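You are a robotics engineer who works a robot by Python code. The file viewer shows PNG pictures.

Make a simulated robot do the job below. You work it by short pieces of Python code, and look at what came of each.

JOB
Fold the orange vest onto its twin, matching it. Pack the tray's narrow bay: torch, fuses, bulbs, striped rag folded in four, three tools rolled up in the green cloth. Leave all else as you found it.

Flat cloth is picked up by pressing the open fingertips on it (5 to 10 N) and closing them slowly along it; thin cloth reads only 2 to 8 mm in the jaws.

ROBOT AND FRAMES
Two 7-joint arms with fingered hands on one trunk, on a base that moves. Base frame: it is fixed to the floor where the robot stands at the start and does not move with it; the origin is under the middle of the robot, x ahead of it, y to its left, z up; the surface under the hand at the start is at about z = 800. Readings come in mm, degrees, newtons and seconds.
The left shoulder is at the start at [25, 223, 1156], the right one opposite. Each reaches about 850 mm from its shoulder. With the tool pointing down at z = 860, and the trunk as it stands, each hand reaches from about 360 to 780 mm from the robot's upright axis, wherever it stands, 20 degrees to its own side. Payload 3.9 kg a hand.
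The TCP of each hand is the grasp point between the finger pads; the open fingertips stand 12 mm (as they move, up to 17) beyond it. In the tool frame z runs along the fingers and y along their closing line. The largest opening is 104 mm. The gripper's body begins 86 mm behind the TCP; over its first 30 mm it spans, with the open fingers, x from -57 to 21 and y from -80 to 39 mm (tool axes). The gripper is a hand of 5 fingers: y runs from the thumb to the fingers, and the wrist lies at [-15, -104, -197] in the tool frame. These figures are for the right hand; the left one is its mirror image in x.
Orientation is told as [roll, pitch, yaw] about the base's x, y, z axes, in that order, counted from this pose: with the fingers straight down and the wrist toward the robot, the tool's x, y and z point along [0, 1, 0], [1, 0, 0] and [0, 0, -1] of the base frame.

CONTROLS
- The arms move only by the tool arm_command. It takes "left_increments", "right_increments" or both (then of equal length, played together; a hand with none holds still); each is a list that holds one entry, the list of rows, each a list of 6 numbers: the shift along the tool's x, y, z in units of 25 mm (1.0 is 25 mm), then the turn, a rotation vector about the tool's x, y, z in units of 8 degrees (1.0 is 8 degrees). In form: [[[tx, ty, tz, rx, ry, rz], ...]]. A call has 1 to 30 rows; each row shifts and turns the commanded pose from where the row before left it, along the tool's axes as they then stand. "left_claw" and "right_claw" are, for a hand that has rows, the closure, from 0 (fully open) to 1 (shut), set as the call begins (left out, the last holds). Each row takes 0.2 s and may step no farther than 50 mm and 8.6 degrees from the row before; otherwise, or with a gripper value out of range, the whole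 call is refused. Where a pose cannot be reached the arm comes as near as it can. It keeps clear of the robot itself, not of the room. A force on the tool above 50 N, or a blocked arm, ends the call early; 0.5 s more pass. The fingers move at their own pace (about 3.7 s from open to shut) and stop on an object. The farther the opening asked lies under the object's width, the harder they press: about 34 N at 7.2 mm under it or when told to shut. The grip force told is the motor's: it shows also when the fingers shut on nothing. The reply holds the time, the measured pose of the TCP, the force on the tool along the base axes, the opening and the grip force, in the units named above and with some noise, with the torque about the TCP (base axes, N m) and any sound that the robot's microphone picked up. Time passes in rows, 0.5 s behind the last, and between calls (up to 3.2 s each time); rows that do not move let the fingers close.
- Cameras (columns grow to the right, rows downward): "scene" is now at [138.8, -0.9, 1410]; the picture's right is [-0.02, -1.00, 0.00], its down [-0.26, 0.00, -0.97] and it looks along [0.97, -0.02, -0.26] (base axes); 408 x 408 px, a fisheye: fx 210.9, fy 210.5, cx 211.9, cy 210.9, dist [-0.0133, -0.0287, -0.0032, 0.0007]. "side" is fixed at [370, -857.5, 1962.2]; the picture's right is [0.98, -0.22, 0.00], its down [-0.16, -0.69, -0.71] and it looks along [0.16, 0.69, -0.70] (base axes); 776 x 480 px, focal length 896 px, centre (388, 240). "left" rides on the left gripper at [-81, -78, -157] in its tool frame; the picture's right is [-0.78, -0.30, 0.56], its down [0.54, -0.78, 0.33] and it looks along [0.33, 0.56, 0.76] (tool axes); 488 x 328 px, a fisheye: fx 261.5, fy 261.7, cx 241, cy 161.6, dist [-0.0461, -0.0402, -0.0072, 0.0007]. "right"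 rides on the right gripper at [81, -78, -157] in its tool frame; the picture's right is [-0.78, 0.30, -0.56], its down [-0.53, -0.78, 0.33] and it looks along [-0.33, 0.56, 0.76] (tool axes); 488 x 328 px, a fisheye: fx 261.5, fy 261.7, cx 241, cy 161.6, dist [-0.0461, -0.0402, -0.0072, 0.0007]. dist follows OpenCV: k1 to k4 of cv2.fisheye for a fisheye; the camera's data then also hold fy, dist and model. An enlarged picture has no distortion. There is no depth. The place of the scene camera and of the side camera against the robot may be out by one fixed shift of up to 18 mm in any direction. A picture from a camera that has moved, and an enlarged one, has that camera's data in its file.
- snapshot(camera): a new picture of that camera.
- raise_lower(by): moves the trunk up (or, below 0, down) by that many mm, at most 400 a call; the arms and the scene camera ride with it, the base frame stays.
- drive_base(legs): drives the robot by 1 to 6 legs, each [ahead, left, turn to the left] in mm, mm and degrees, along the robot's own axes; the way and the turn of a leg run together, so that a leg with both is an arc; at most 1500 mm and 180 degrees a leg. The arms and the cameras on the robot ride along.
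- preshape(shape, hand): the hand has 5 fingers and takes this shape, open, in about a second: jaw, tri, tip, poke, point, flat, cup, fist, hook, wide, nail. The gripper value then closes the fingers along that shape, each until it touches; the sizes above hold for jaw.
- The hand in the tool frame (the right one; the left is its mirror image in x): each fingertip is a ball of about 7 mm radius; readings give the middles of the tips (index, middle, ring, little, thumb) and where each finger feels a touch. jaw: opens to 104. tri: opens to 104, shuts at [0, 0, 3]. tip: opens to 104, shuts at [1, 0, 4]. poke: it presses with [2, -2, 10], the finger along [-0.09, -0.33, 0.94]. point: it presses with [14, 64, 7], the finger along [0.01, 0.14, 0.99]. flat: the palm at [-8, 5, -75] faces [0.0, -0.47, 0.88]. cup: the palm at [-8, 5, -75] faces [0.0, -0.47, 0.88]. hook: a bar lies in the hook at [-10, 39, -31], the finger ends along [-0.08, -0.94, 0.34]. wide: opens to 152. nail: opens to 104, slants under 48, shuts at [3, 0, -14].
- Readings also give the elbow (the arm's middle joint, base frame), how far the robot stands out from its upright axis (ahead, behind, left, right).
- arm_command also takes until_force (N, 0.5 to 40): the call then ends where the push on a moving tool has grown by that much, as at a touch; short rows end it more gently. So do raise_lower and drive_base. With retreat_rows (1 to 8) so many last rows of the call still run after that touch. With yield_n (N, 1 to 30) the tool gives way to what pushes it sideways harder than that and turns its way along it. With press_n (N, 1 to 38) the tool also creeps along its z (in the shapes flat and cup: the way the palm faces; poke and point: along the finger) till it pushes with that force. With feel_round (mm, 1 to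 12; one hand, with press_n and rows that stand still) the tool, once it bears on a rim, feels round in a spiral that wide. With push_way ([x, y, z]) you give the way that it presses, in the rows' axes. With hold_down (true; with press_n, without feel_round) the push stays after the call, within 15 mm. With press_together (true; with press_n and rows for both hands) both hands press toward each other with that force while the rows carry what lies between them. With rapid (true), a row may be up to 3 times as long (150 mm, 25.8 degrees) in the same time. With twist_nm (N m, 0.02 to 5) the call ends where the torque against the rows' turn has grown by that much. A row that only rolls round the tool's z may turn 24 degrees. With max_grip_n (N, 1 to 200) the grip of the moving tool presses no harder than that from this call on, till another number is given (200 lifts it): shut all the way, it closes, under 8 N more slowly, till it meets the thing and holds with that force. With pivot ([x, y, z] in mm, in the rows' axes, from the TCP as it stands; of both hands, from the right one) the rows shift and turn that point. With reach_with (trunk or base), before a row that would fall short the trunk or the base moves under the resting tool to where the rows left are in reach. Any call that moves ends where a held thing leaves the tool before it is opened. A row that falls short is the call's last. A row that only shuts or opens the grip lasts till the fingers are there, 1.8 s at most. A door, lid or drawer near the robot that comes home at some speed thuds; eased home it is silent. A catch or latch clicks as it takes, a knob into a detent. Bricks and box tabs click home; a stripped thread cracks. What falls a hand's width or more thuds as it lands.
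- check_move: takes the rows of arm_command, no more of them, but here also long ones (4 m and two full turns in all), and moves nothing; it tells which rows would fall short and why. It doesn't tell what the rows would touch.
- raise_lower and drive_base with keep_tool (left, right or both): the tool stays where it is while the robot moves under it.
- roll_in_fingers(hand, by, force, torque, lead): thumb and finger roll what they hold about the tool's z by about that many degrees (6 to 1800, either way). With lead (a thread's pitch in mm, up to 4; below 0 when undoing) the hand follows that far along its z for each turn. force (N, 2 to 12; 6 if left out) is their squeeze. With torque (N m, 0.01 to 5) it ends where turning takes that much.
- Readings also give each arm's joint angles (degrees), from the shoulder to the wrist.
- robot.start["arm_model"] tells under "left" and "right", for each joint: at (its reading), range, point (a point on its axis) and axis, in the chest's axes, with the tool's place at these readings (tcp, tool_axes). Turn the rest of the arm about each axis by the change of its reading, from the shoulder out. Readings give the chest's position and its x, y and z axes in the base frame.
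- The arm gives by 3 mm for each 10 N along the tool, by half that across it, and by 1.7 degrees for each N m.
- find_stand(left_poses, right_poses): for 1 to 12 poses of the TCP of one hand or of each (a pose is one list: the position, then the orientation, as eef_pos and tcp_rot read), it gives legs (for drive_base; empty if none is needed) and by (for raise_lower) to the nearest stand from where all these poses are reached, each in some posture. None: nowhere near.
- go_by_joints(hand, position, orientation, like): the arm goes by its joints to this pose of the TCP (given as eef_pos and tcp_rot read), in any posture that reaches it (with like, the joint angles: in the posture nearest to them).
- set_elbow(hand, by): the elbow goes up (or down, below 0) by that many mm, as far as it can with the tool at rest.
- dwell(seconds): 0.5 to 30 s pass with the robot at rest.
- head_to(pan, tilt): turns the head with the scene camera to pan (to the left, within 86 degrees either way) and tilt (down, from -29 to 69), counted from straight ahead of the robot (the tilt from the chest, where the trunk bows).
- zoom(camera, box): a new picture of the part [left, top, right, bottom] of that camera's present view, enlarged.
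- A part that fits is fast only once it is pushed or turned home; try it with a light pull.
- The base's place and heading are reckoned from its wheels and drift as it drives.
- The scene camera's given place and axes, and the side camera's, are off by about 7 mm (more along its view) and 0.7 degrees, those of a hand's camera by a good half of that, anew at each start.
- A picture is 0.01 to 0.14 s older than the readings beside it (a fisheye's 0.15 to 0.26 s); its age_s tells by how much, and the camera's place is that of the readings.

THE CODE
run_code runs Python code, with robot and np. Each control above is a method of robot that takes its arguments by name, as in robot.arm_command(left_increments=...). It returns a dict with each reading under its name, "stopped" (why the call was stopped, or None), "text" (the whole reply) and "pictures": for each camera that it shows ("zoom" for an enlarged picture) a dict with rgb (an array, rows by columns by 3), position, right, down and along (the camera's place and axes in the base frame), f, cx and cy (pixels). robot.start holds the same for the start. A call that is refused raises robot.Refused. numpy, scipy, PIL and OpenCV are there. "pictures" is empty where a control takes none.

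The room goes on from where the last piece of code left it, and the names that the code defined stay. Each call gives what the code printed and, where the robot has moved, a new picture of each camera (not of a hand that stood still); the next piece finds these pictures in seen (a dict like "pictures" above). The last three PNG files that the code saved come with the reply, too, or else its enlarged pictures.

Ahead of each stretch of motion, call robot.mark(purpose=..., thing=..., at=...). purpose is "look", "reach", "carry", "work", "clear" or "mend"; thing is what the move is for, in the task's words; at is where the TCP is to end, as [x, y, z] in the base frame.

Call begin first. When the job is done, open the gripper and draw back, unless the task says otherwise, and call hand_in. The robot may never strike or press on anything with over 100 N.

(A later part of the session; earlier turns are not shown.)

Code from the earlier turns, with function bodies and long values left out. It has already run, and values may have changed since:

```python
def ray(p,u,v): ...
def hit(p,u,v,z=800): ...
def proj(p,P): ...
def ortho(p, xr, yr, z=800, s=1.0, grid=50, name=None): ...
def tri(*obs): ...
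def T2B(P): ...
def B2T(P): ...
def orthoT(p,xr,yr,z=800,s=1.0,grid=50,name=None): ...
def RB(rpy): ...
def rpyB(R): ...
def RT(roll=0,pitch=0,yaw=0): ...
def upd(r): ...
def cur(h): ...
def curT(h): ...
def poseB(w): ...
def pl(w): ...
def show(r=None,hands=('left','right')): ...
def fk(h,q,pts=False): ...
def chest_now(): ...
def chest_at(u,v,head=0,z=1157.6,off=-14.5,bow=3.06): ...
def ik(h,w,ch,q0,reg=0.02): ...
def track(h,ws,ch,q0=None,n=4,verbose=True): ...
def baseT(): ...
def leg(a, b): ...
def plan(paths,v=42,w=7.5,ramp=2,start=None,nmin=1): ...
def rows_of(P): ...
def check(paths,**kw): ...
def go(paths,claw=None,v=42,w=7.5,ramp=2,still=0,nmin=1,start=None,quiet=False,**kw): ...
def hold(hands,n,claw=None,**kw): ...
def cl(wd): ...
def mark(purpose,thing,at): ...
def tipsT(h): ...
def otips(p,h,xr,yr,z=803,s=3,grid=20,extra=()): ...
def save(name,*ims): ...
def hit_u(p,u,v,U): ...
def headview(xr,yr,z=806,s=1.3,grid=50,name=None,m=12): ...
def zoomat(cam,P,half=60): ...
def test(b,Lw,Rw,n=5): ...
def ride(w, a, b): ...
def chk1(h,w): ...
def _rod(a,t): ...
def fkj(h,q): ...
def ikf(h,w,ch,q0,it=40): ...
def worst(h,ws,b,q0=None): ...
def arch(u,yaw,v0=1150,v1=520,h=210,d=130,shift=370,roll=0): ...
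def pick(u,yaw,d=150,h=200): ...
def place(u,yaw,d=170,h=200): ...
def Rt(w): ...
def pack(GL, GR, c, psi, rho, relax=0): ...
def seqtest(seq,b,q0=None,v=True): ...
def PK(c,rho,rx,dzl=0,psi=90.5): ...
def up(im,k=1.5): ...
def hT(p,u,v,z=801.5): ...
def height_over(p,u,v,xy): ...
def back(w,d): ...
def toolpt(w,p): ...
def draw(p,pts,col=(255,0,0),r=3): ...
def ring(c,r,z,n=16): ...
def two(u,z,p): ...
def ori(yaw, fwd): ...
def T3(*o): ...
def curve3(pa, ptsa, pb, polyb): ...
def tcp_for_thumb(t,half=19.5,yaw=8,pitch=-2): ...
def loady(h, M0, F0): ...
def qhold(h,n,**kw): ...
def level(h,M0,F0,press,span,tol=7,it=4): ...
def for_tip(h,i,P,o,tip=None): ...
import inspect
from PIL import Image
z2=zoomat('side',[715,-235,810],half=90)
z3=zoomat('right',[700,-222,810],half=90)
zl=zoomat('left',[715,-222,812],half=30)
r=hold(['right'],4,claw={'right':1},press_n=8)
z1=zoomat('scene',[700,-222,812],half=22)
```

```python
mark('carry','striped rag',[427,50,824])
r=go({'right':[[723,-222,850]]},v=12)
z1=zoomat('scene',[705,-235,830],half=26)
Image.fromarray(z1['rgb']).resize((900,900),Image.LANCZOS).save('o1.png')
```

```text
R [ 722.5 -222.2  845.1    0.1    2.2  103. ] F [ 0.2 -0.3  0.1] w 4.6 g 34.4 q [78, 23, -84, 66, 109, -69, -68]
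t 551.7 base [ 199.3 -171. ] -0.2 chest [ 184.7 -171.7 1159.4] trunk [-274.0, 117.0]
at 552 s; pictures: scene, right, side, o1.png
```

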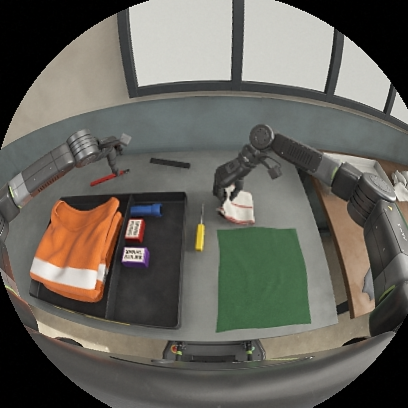

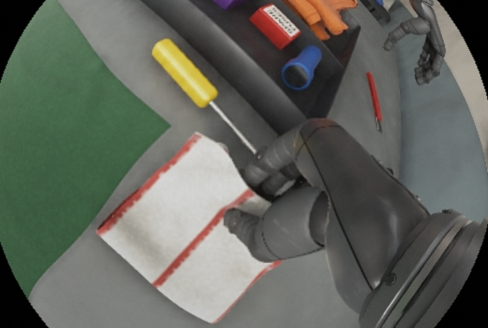

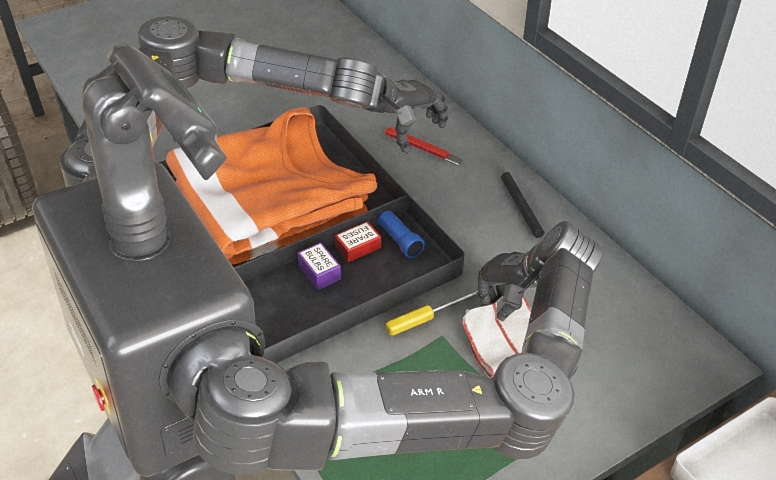

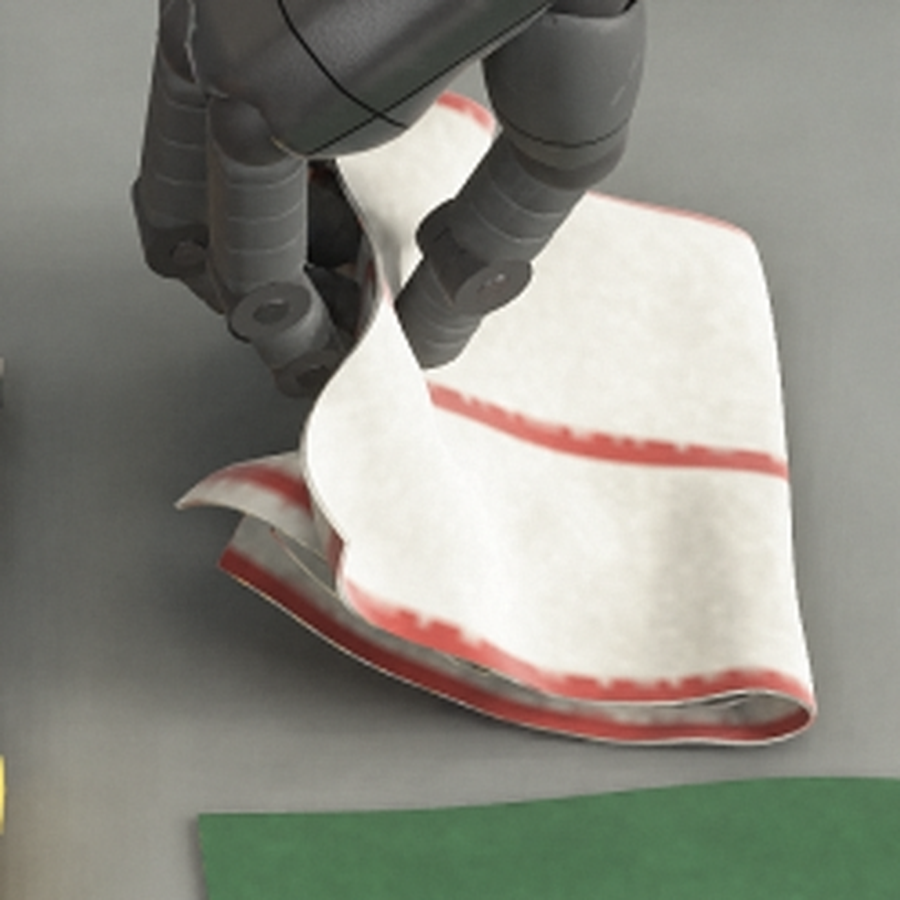

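```python
P=[[690,-222,915,0,2,100],[600,-205,955,0,0,95],[470,-165,955,0,0,90],[432,-72,925,0,0,90],[427,-20,890,0,0,90],[427,25,853,0,0,90],[427,55,824,0,0,90]]
r=check({'right':P},v=42)
print(r['text'])
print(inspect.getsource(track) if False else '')
try:
    t=track('right',P,chest_now()); print(t if not isinstance(t,list) else t[-3:])
except Exception as e: print(e)
```

```text
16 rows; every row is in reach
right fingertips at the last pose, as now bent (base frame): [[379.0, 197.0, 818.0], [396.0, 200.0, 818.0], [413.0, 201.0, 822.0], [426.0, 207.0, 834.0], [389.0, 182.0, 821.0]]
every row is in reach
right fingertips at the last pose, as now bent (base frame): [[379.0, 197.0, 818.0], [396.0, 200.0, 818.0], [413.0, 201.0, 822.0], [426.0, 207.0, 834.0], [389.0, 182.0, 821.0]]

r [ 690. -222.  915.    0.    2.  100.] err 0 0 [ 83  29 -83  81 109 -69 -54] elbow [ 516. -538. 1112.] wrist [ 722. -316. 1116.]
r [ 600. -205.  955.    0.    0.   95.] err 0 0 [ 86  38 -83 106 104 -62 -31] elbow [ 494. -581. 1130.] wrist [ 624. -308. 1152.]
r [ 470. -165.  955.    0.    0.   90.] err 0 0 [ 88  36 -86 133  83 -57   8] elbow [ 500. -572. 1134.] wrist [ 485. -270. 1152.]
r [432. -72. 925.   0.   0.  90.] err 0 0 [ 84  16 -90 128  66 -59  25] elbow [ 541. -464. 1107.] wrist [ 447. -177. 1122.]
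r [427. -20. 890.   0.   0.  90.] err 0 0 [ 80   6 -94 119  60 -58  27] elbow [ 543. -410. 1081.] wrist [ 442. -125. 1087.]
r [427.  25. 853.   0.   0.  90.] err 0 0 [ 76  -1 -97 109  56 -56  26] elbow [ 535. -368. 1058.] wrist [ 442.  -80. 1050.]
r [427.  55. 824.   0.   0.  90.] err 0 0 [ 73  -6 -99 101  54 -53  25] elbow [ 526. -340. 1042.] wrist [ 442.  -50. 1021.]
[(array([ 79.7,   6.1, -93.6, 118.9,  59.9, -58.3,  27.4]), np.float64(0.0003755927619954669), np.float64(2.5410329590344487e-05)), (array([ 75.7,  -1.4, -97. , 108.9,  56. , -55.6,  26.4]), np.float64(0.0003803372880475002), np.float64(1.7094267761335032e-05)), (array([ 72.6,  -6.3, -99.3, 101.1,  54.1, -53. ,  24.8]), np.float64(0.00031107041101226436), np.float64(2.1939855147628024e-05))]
at 552 s; pictures: scene, side
```

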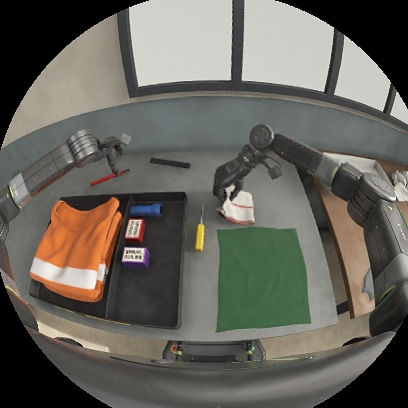

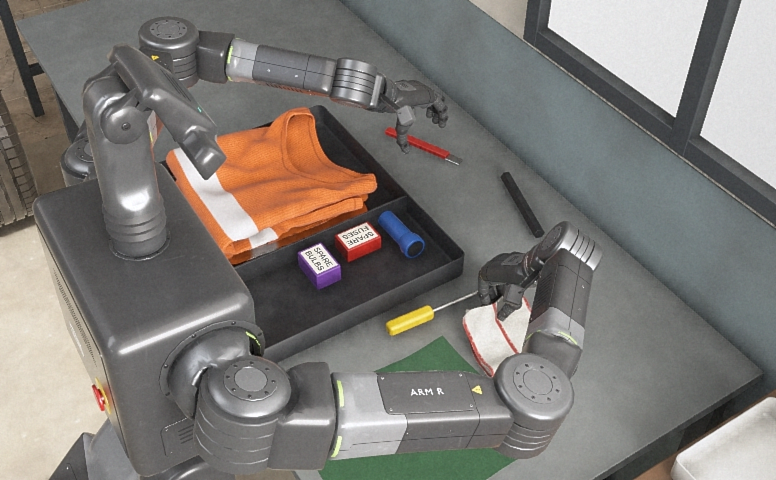

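```python
P=[[712,-218,900,0,2,102],[665,-208,948,0,1,98],[560,-185,958,0,0,93],[460,-150,955,0,0,90],[430,-100,940,0,0,90]]
r=go({'right':P},v=26)
z1=zoomat('scene',[430,-110,890],half=50)
Image.fromarray(z1['rgb']).resize((900,900),Image.LANCZOS).save('o1.png')
```

```text
R [429.9 -98.5 938.2  -0.2   0.3  89.9] F [ 0.3 -0.2  0.3] w 4.6 g 34.4 q [88, 21, -91, 132, 70, -57, 26]
t 555.6 base [ 199.3 -171. ] -0.2 chest [ 184.  -171.2 1158.6] trunk [-274.0, 117.0]
at 556 s; pictures: scene, right, side, o1.png
```

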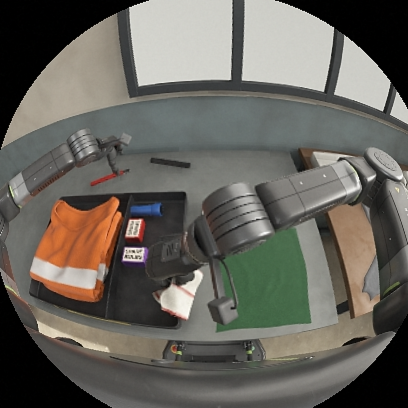

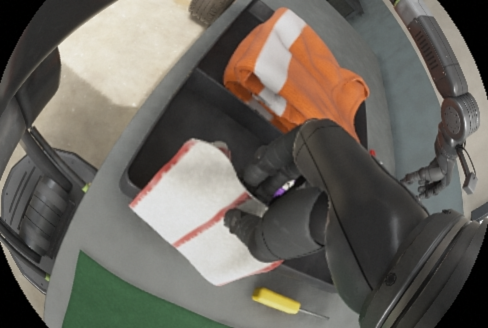

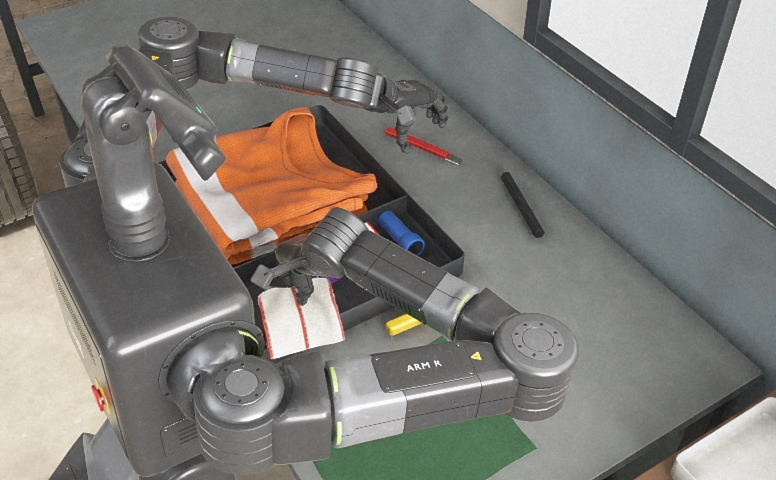

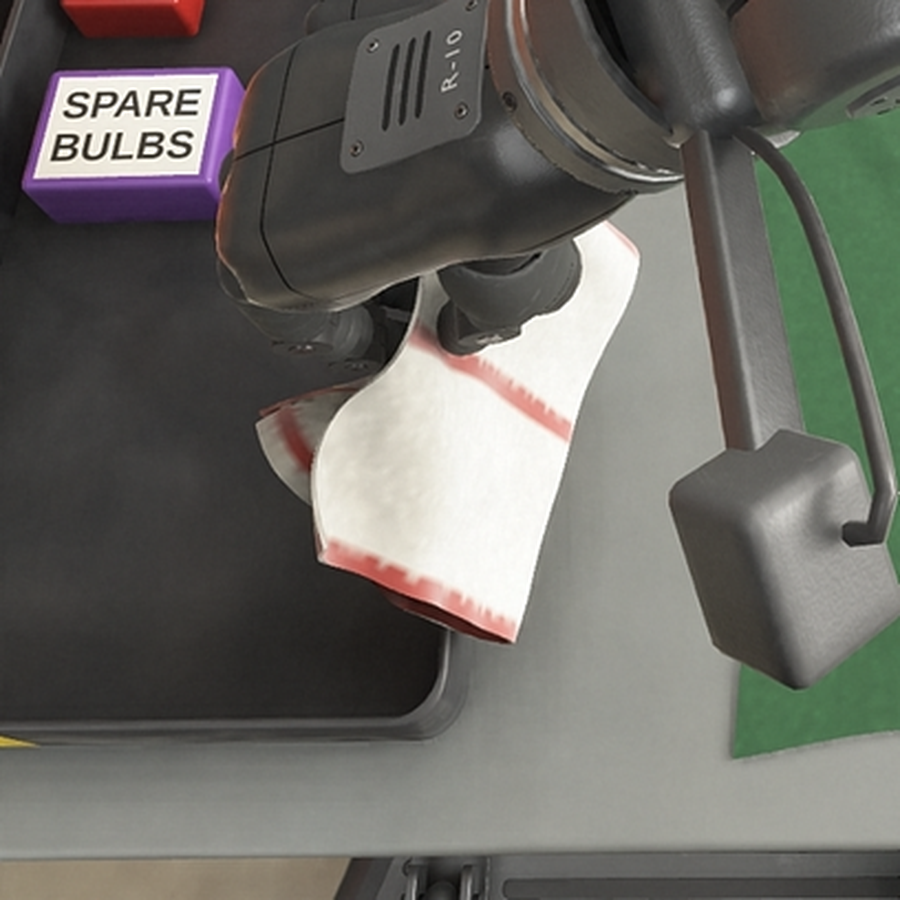

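```python
pr=seen['right']; ps=seen['side']
k=z1['rgb'].shape[1]/900
print(T3((z1,516*k,641*k),(pr,129,206)))
print(T3((z1,638*k,256*k),(pr,216,285)))
print(T3((z1,516*k,641*k),(ps,273,359)))
print(T3((z1,638*k,256*k),(ps,345,338)))
print(T3((z1,322*k,560*k),(pr,192,138)))
print(hT(z1,440*k,720*k,850), hT(z1,230*k,722*k,850), hT(z1,50*k,220*k,804), hT(z1,215*k,220*k,804))
```

```text
(array([ 364.3, -118.2,  865.6]), array([0.2, 0.2]))
(array([ 480.4, -147.8,  851.4]), array([1.2, 1.2]))
(array([ 365.5, -118.9,  869.9]), array([1.5, 1.5]))
(array([ 473.1, -150.3,  882.5]), array([3.1, 3.1]))
(array([371. , -80.5, 955.4]), array([0.7, 0.7]))
[346.6 -96.2 850. ] [345.9 -36.2 850. ] [510.7  76.9 804. ] [510.9  14.2 804. ]
at 556 s; pictures: none, as the robot has not moved
```

```python
P=[[433,-70,915,0,0,91],[433,-20,886,0,0,92],[433,22,856,0,0,92],[433,42,838,0,0,92]]
r=go({'right':P},v=14)
z1=zoomat('scene',[430,-10,830],half=50)
Image.fromarray(z1['rgb']).resize((900,900),Image.LANCZOS).save('o1.png')
```

```text
R [433.7  41.9 838.6  -0.3  -0.3  92.1] F [0.2 0.  0.2] w 4.6 g 34.2 q [72, -3, -96, 104, 57, -55, 20]
t 559.2 base [ 199.3 -171. ] -0.2 chest [ 183.8 -170.4 1159.5] trunk [-274.0, 117.0]
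at 559 s; pictures: scene, right, side, o1.png
```

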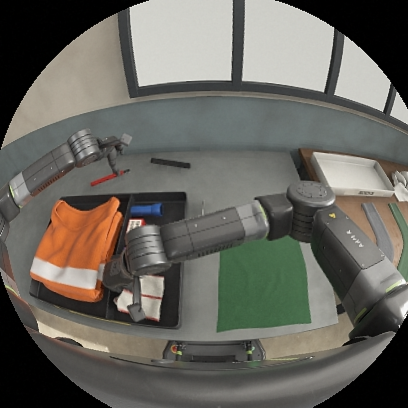

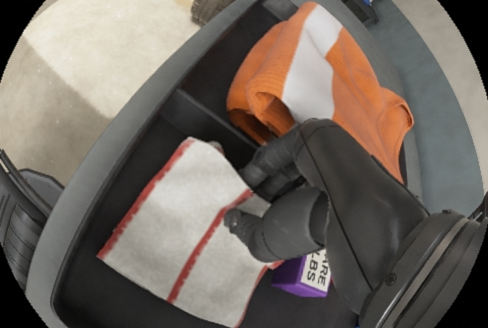

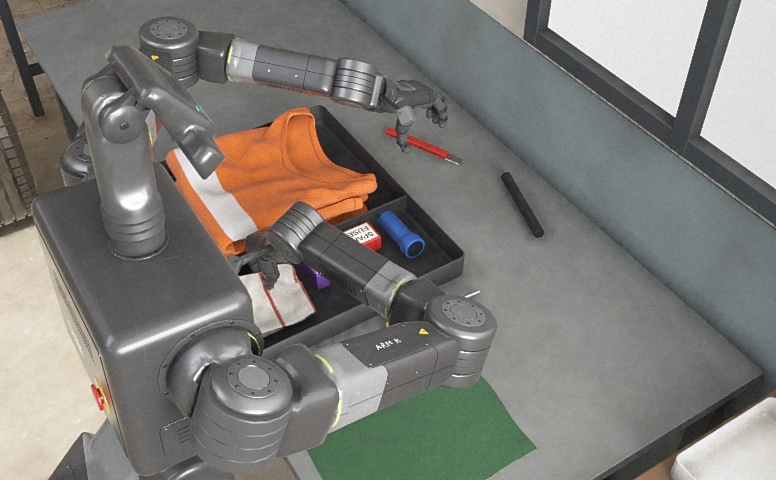

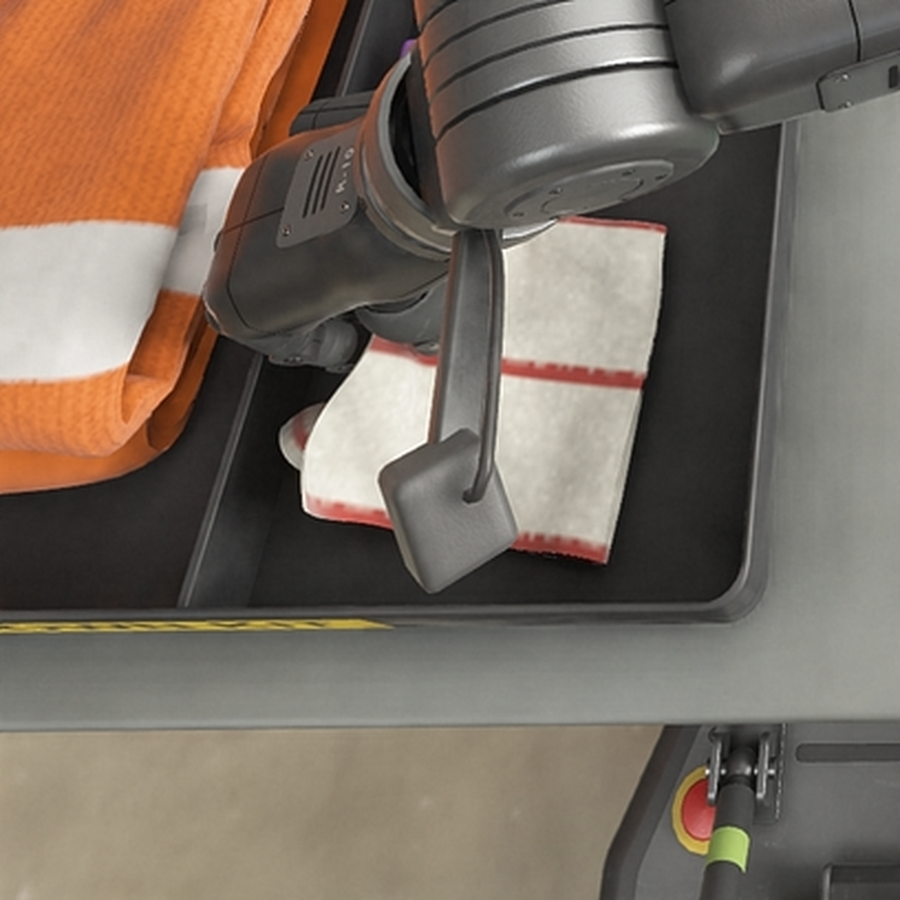

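```python
pr=seen['right']
k=z1['rgb'].shape[1]/900
print(T3((z1,607*k,562*k),(pr,97,256)))
print(T3((z1,667*k,227*k),(pr,238,327)))
print(T3((z1,303*k,510*k),(pr,191,138)))
print('divider top', hT(z1,183*k,600*k,850), hT(z1,255*k,360*k,850),'foot',hT(z1,250*k,600*k,804.5))
z2=zoomat('right',[400,60,835],half=70)
Image.fromarray(z2['rgb']).resize((800,800),Image.LANCZOS).save('o1.png')
```

```text
(array([363.5, -36.1, 796.9]), array([0.6, 0.6]))
(array([484.1, -42.1, 813.8]), array([2.4, 2.4]))
(array([371.8,  48.8, 868.1]), array([0.7, 0.7]))
divider top [347.3  88.2 850. ] [421.5  90.  850. ] foot [351.1  88.1 804.5]
at 559 s; pictures: o1.png
```

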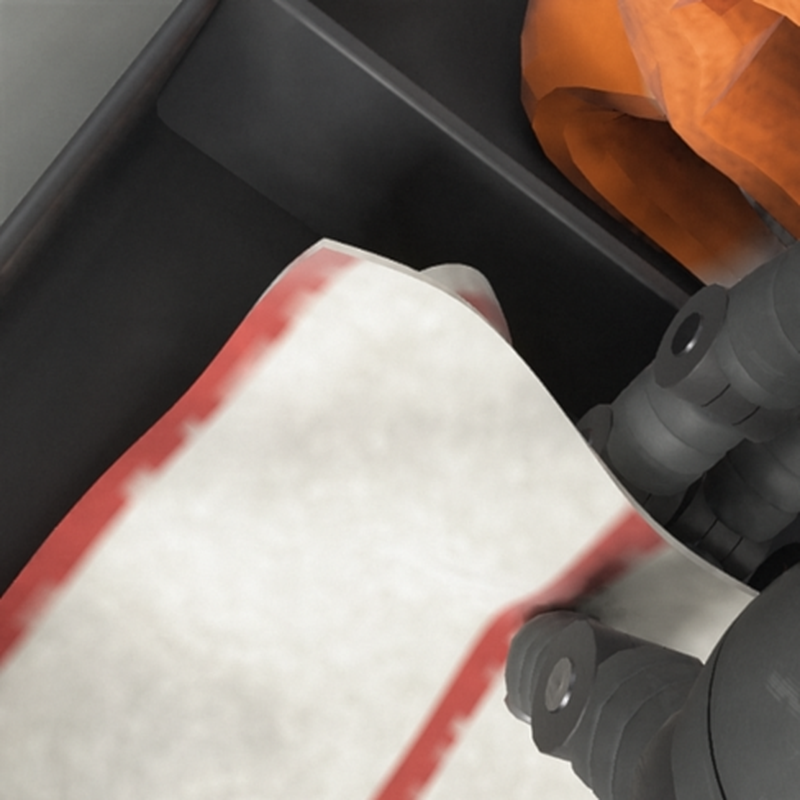

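```python
r=go({'right':[[433,39,820,0,0,92]]},v=8,ramp=0)
mark('clear','striped rag',[440,45,900])
r=hold(['right'],3,claw={'right':cl(22)})
z1=zoomat('scene',[420,30,825],half=36)
Image.fromarray(z1['rgb']).resize((900,900),Image.LANCZOS).save('o1.png')
z2=zoomat('right',[410,50,825],half=90)
Image.fromarray(z2['rgb']).resize((800,800),Image.LANCZOS).save('o2.png')
```

```text
R [434.4  38.6 821.    0.2   0.2  91.6] F [1.7 0.2 2.7] w 4.6 g 34.1 q [66, -2, -94, 103, 54, -58, 16]
t 560.3 base [ 199.3 -171. ] -0.2 chest [ 184.1 -170.8 1159.3] trunk [-274.0, 117.0]
R [432.5  38.6 819.6   0.3   0.2  91.6] F [ 0.2 -0.3  0.3] w 23.7 g 0.1 q [66, -2, -94, 103, 54, -58, 16]
t 561.8 base [ 199.3 -171. ] -0.2 chest [ 183.7 -170.4 1159.3] trunk [-274.0, 117.0]
at 562 s; pictures: scene, right, side, o1.png, o2.png
```

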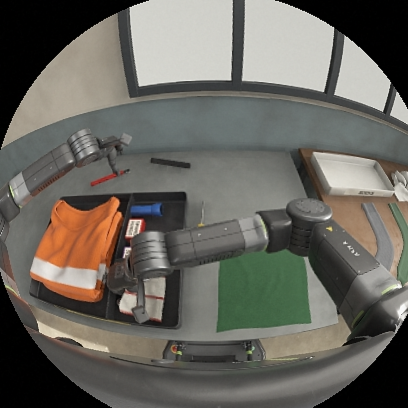

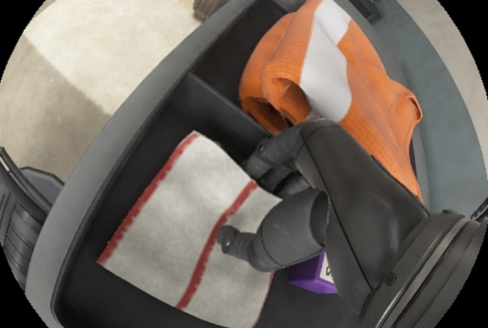

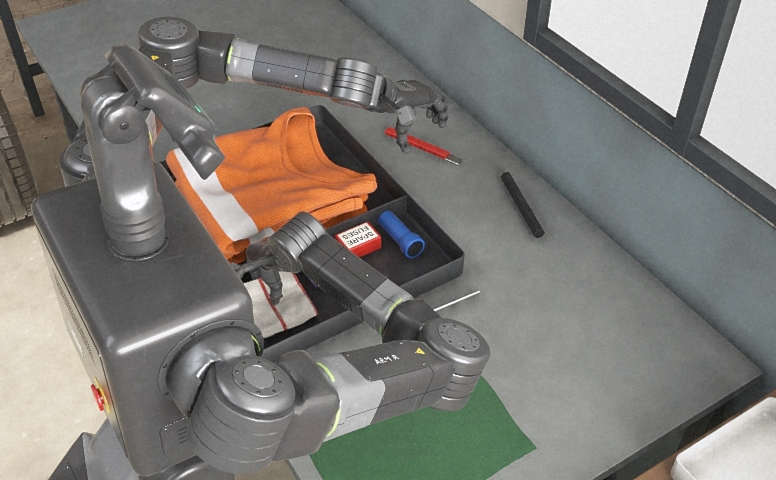

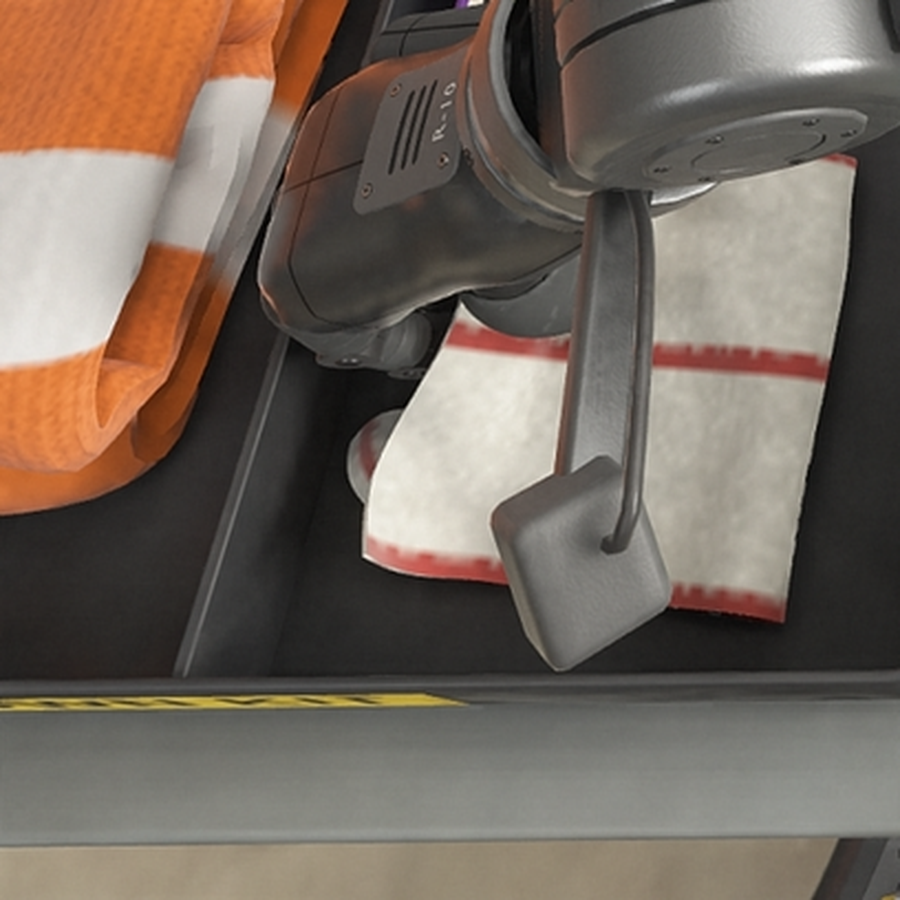

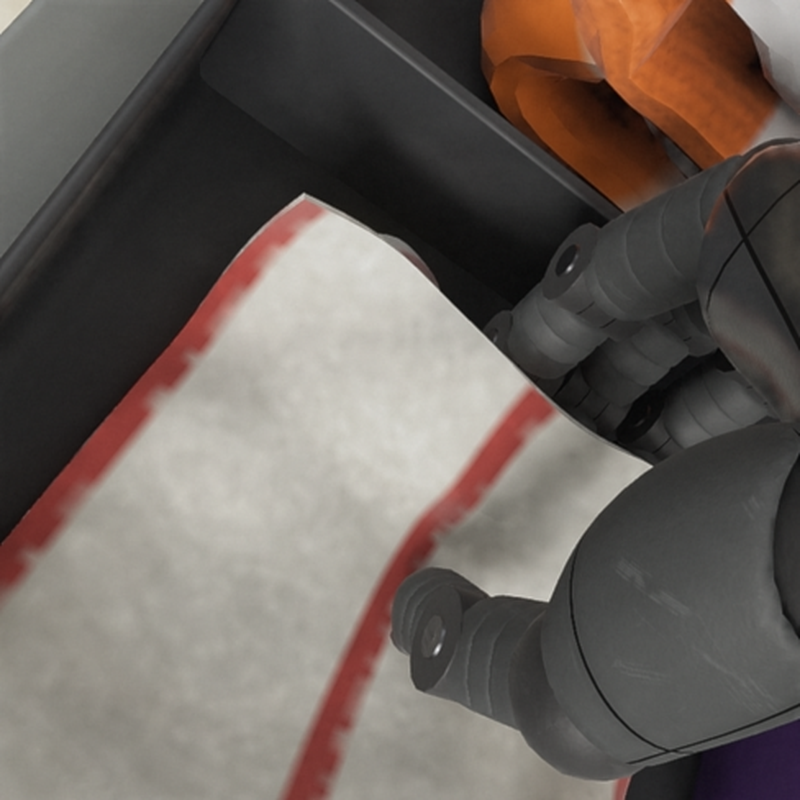

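```python
P=[[433,43,829,0,-8,92],[433,52,842,0,-16,92],[435,62,862,0,-18,92],[450,55,905,0,-14,90],[505,10,935,0,-8,80]]
r=check({'right':P},v=16); print(r['text'][:60])
r=go({'right':P},v=16)
z1=zoomat('scene',[425,15,815],half=36)
Image.fromarray(z1['rgb']).resize((900,900),Image.LANCZOS).save('o1.png')
z2=zoomat('right',[425,20,812],half=75)
Image.fromarray(z2['rgb']).resize((800,800),Image.LANCZOS).save('o2.png')
```

```text
14 rows; every row is in reach
right fingertips at the last pose, as now bent (base frame): [[467.0, 188.0, 934.0], [484.0, 191.0, 934.0], [501.0, 192.0, 938.0], [516.0, 194.0, 950.0], [479.0, 152.0, 930.0]]
every row is in reach
right fingertips at the last pose, as 
R [505.9  10.2 934.9  -0.   -8.1  80.3] F [0.3 0.3 0.1] w 23.7 g 0.1 q [73, 7, -80, 111, 58, -61, 23]
t 565.0 base [ 199.3 -171. ] -0.2 chest [ 184.  -170.7 1159.3] trunk [-274.0, 117.0]
at 565 s; pictures: scene, right, side, o1.png, o2.png
```

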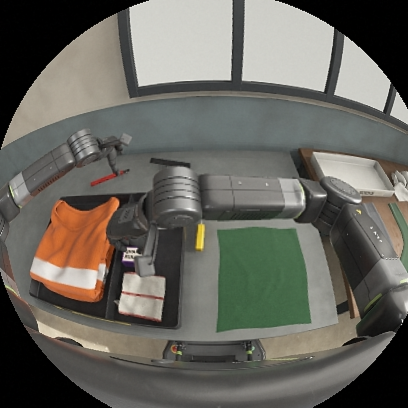

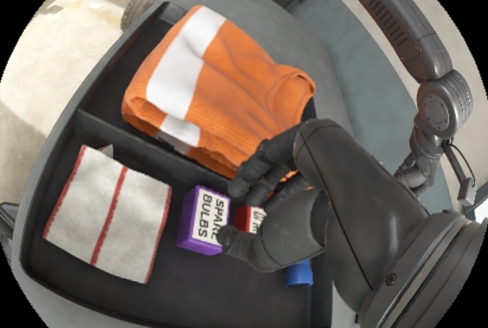

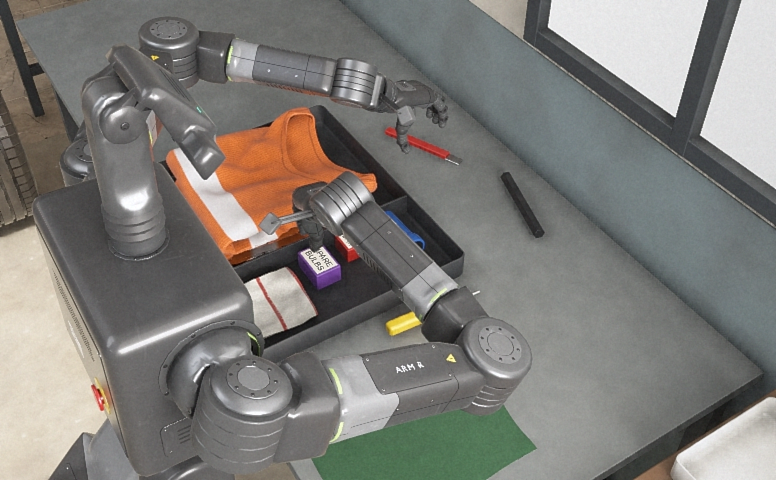

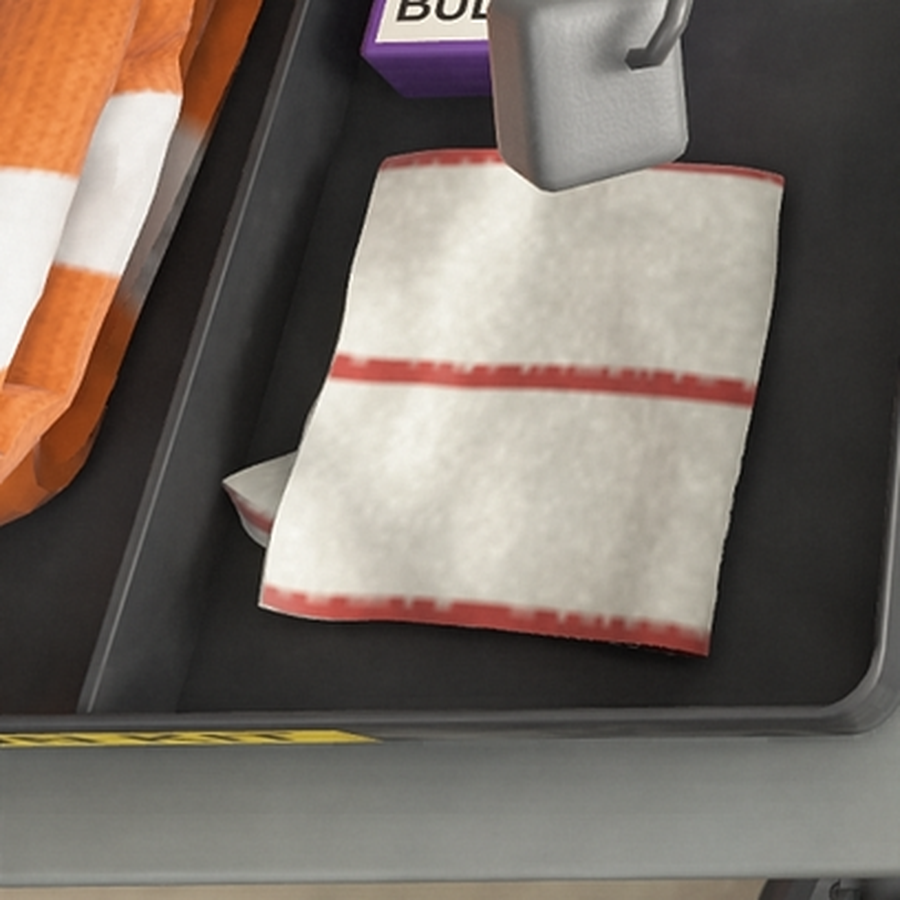

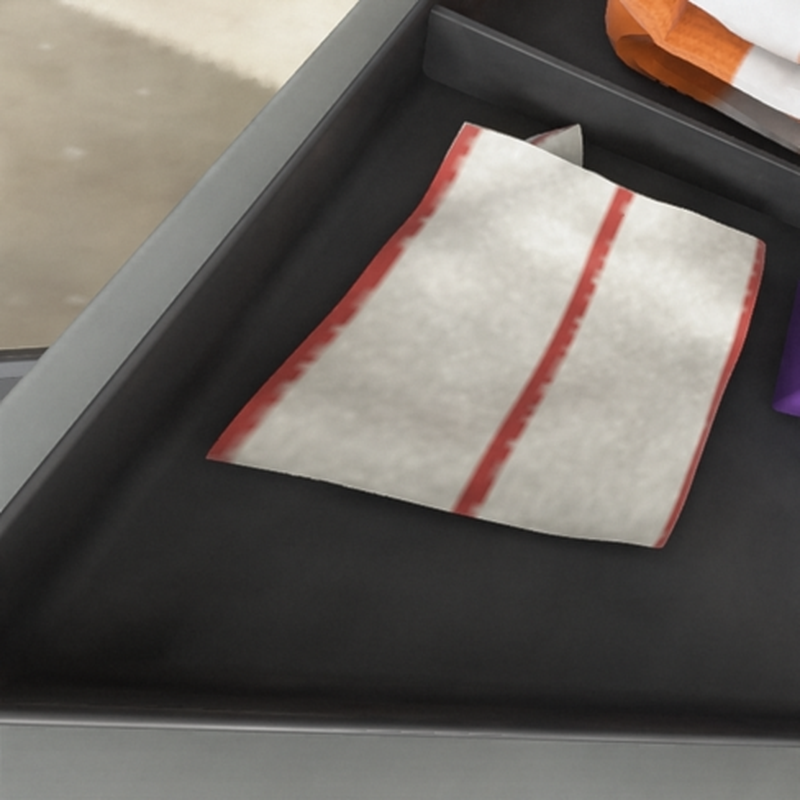

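```python
k=z1['rgb'].shape[1]/900; k2=z2['rgb'].shape[1]/800
for a,b in [((260,605),(466,123)),((708,656),(207,459)),((785,176),(661,547)),((381,163),(765,243)),((223,482),(579,124)),((332,367),(626,190)),((756,395),(464,513))]:
    print(T3((z1,a[0]*k,a[1]*k),(z2,b[0]*k2,b[1]*k2)))
zs=zoomat('side',[450,20,815],half=45)
Image.fromarray(zs['rgb']).save('o1.png')
zl=zoomat('left',[430,30,820],half=30)
Image.fromarray(zl['rgb']).save('o2.png')
```

```text
(array([370.7,  66.9, 825. ]), array([1.5, 1.5]))
(array([361.3, -43.4, 804. ]), array([0.9, 0.9]))
(array([486.9, -45.1, 798.5]), array([0.5, 0.5]))
(array([484.5,  68.3, 821.7]), array([1.5, 1.5]))
(array([401.1,  91.2, 813.8]), array([1.7, 1.7]))
(array([426. ,  62.8, 829.9]), array([1.3, 1.3]))
(array([424.5, -45.6, 800.8]), array([1., 1.]))
at 565 s; pictures: o1.png, o2.png
```

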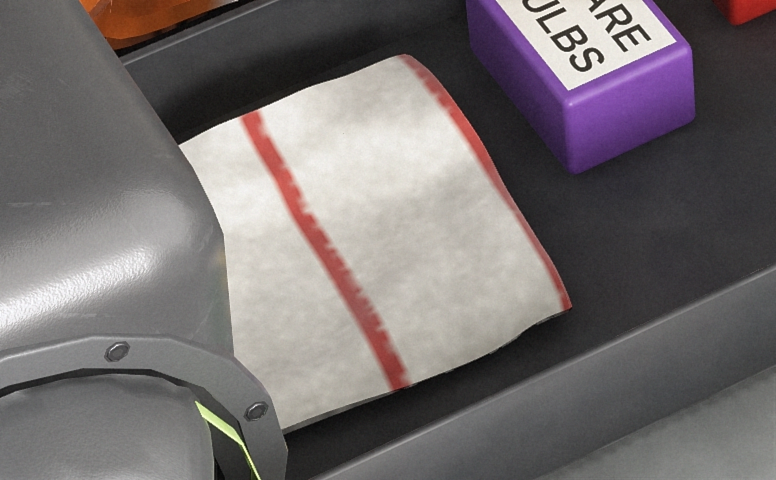

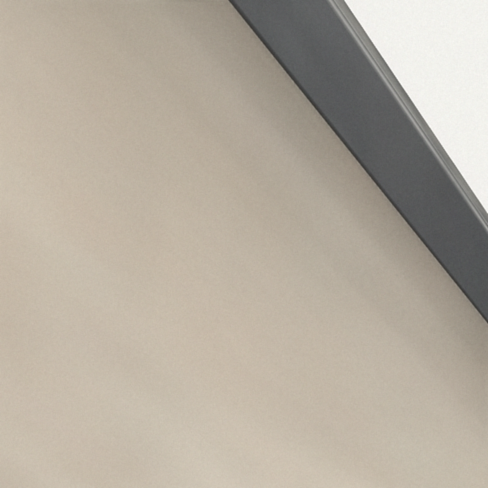

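```python
mark('work','striped rag',[420,50,820])
r=go({'right':[[450,42,885,0,-4,88],[421,50,850,0,-3,90],[420,50,835,0,-3,90]]},claw={'right':cl(12)},v=22)
r=go({'right':[[420,50,814]]},v=4,ramp=0,until_force=5)
print(tipsT('right'))
z1=zoomat('scene',[425,15,815],half=36)
Image.fromarray(z1['rgb']).resize((900,900),Image.LANCZOS).save('o1.png')
```

```text
R [419.2  50.2 834.8   0.   -3.   89.8] F [0.1 0.2 0.5] w 9.9 g 0.0 q [65, -3, -93, 106, 49, -58, 22]
t 567.2 base [ 199.3 -171. ] -0.2 chest [ 183.6 -170.5 1160. ] trunk [-274.0, 117.0]
STOPPED: stopped in row 6 (right hand): the force on the tool changed by as much as was asked; the commanded pose now lies on the row's line, as far along as the tool got
R [420.5  49.9 820.1  -0.   -3.2  89.7] F [ 0.2 -2.4  2.4] w 12.9 g 0.0 q [61, -2, -92, 105, 47, -59, 19]
t 569.1 base [ 199.3 -171. ] -0.2 chest [ 183.6 -170.9 1159.5] trunk [-274.0, 117.0]
[[413.5  62.7 817.4]
 [430.9  62.9 816.8]
 [448.8  64.1 821.3]
 [464.3  64.4 832.8]
 [420.3  35.6 816.7]]
at 569 s; pictures: scene, right, side, o1.png
```

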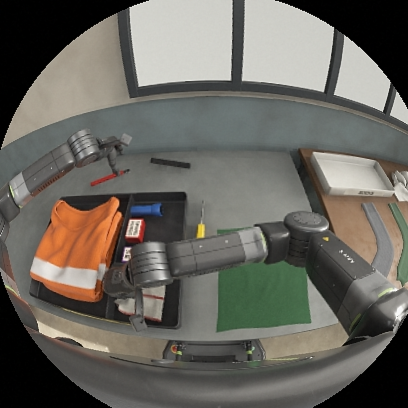

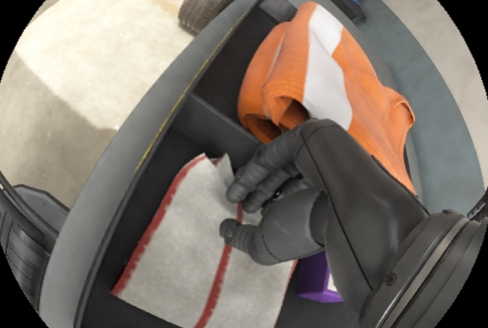

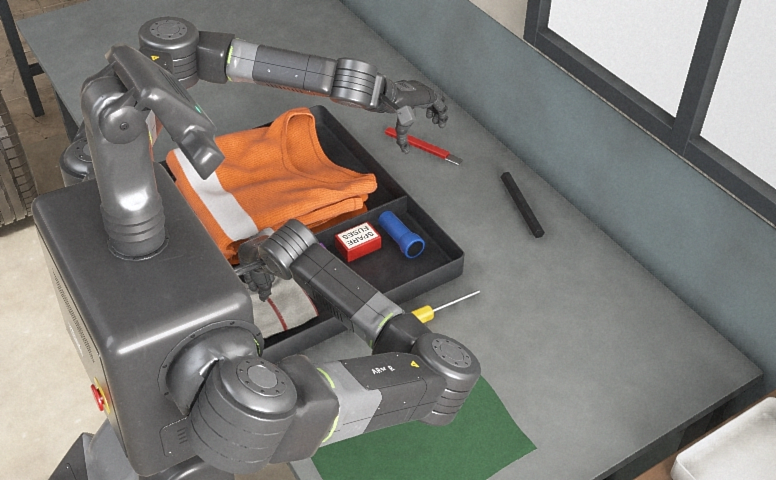

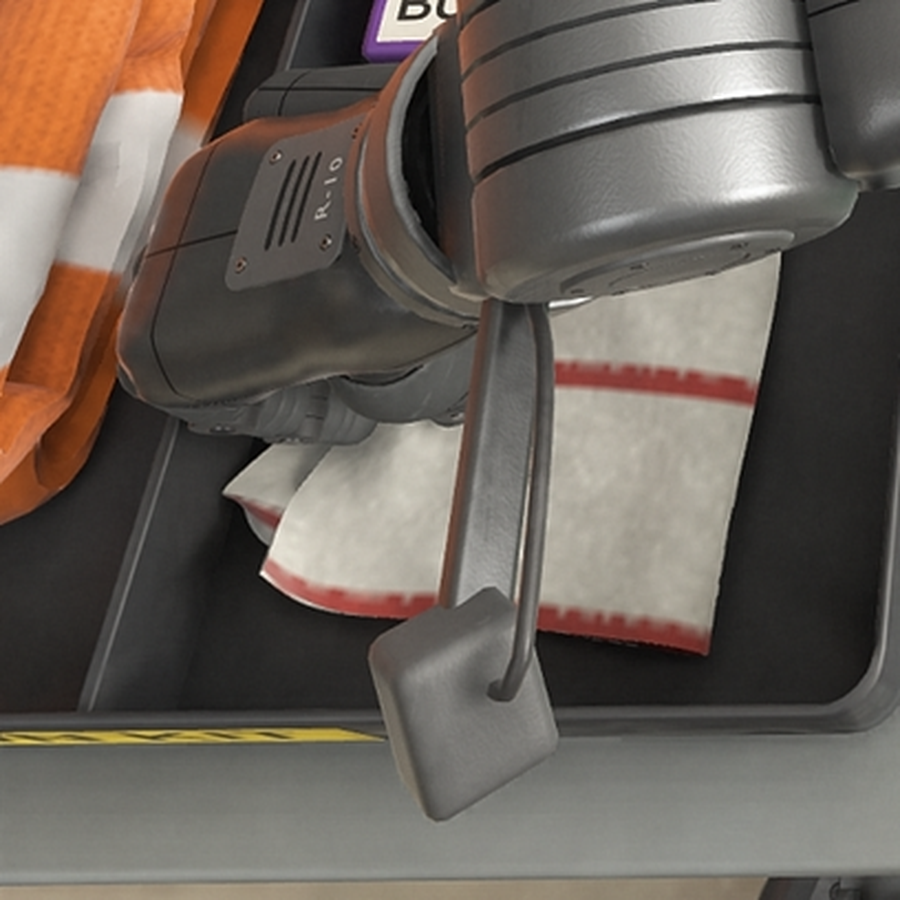

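```python
mark('clear','striped rag',[520,0,935])
r=go({'right':[[421,47,845,0,-4,90],[450,40,895,0,-6,88],[520,0,935,0,-6,78]]},v=22)
z1=zoomat('scene',[425,15,815],half=36)
Image.fromarray(z1['rgb']).resize((900,900),Image.LANCZOS).save('o1.png')
z2=zoomat('right',[425,20,812],half=75)
Image.fromarray(z2['rgb']).resize((800,800),Image.LANCZOS).save('o2.png')
```

```text
R [519.9   1.3 935.1  -0.1  -5.7  78.5] F [0.3 0.2 0.4] w 12.0 g 0.1 q [72, 7, -77, 110, 58, -66, 20]
t 571.8 base [ 199.3 -171. ] -0.2 chest [ 184.  -170.8 1159.5] trunk [-274.0, 117.0]
at 572 s; pictures: scene, right, side, o1.png, o2.png
```

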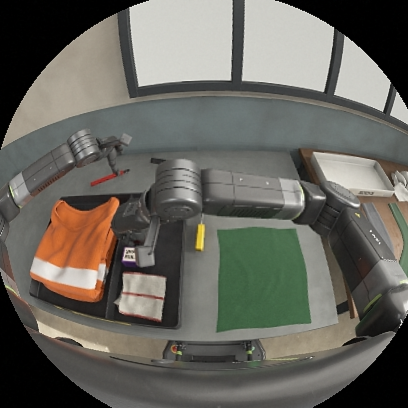

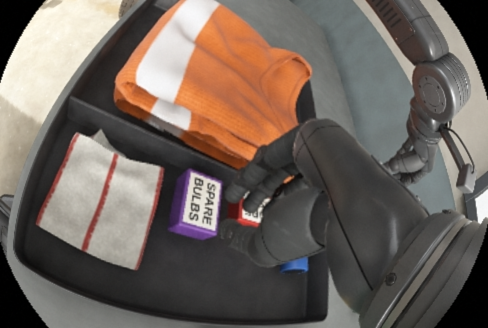

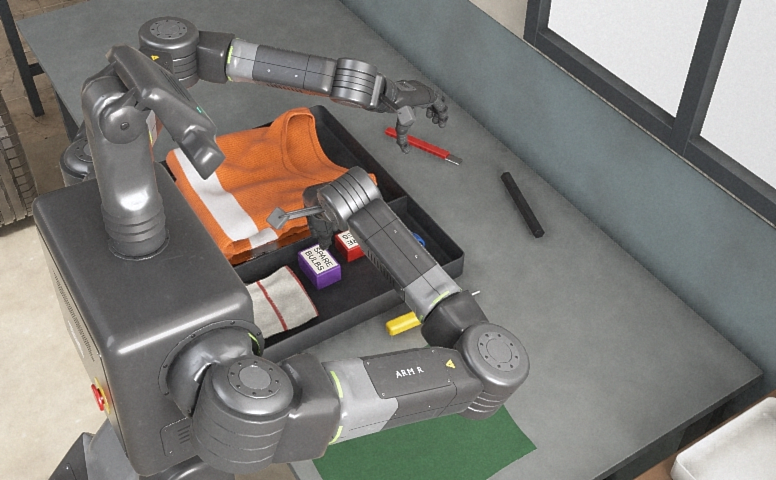

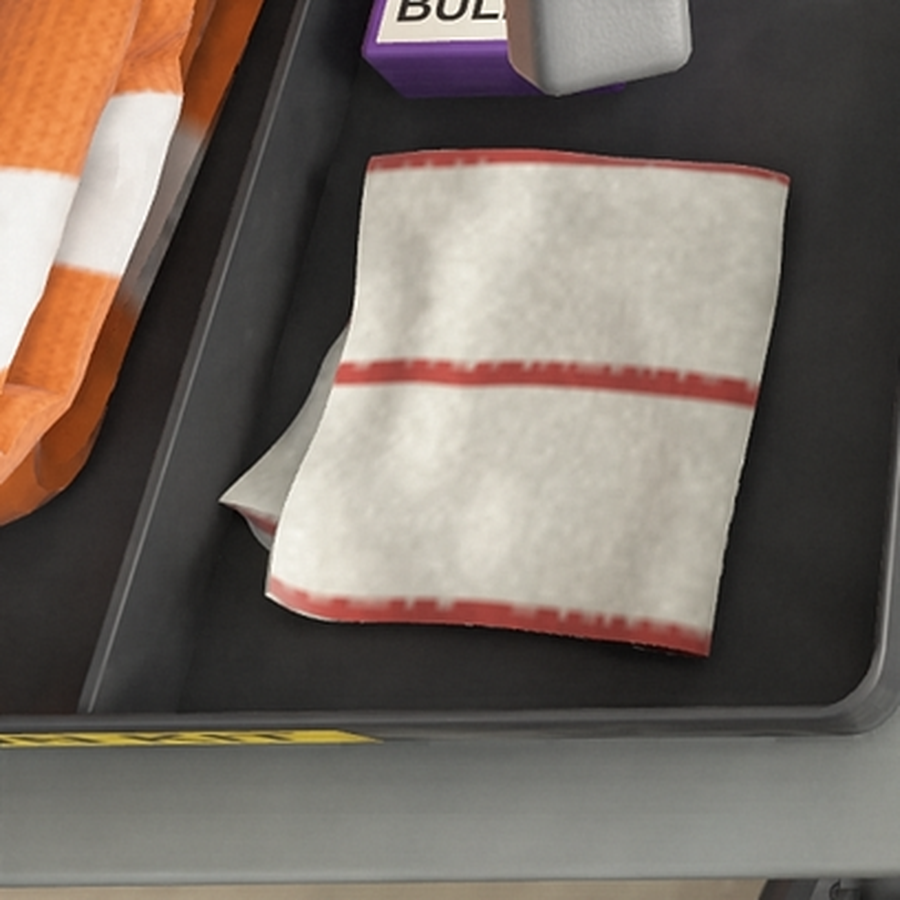

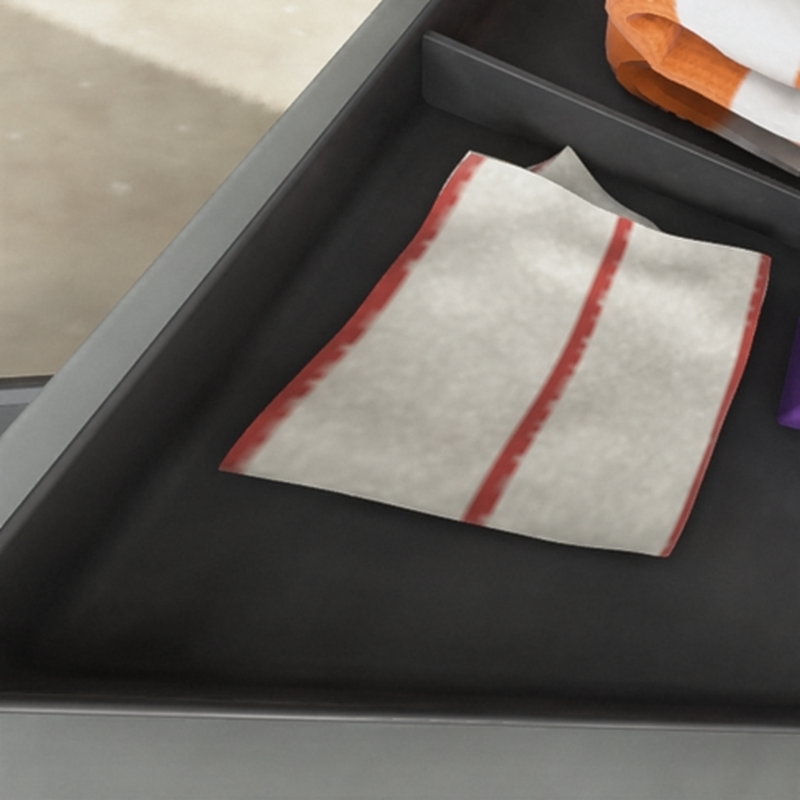

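```python
k=z1['rgb'].shape[1]/900; k2=z2['rgb'].shape[1]/800
for a,b in [((266,595),(468,151)),((709,656),(219,468)),((790,176),(667,556)),((370,157),(771,258)),((220,500),(568,146)),((337,372),(625,221)),((757,395),(476,522))]:
    print(T3((z1,a[0]*k,a[1]*k),(z2,b[0]*k2,b[1]*k2)))
zs=zoomat('side',[870,130,805],half=110)
Image.fromarray(zs['rgb']).resize((1164,720),Image.LANCZOS).save('o1.png')
zl=zoomat('left',[875,230,805],half=110)
Image.fromarray(zl['rgb']).resize((800,800),Image.LANCZOS).save('o2.png')
Image.fromarray(robot.snapshot(camera='left')['pictures']['left']['rgb']).resize((976,656)).save('o3.png')
```

```text
(array([372.2,  63.5, 831. ]), array([1.6, 1.6]))
(array([360.8, -43.8, 807.5]), array([1.6, 1.6]))
(array([486.6, -46.4, 799.1]), array([1., 1.]))
(array([483.3,  68.7, 829.5]), array([1.3, 1.3]))
(array([396.2,  89.1, 817.2]), array([1.9, 1.9]))
(array([426.4,  64.4, 822.5]), array([1.1, 1.1]))
(array([424.3, -46. , 802.2]), array([1.2, 1.2]))
at 572 s; pictures: o1.png, o2.png, o3.png
```

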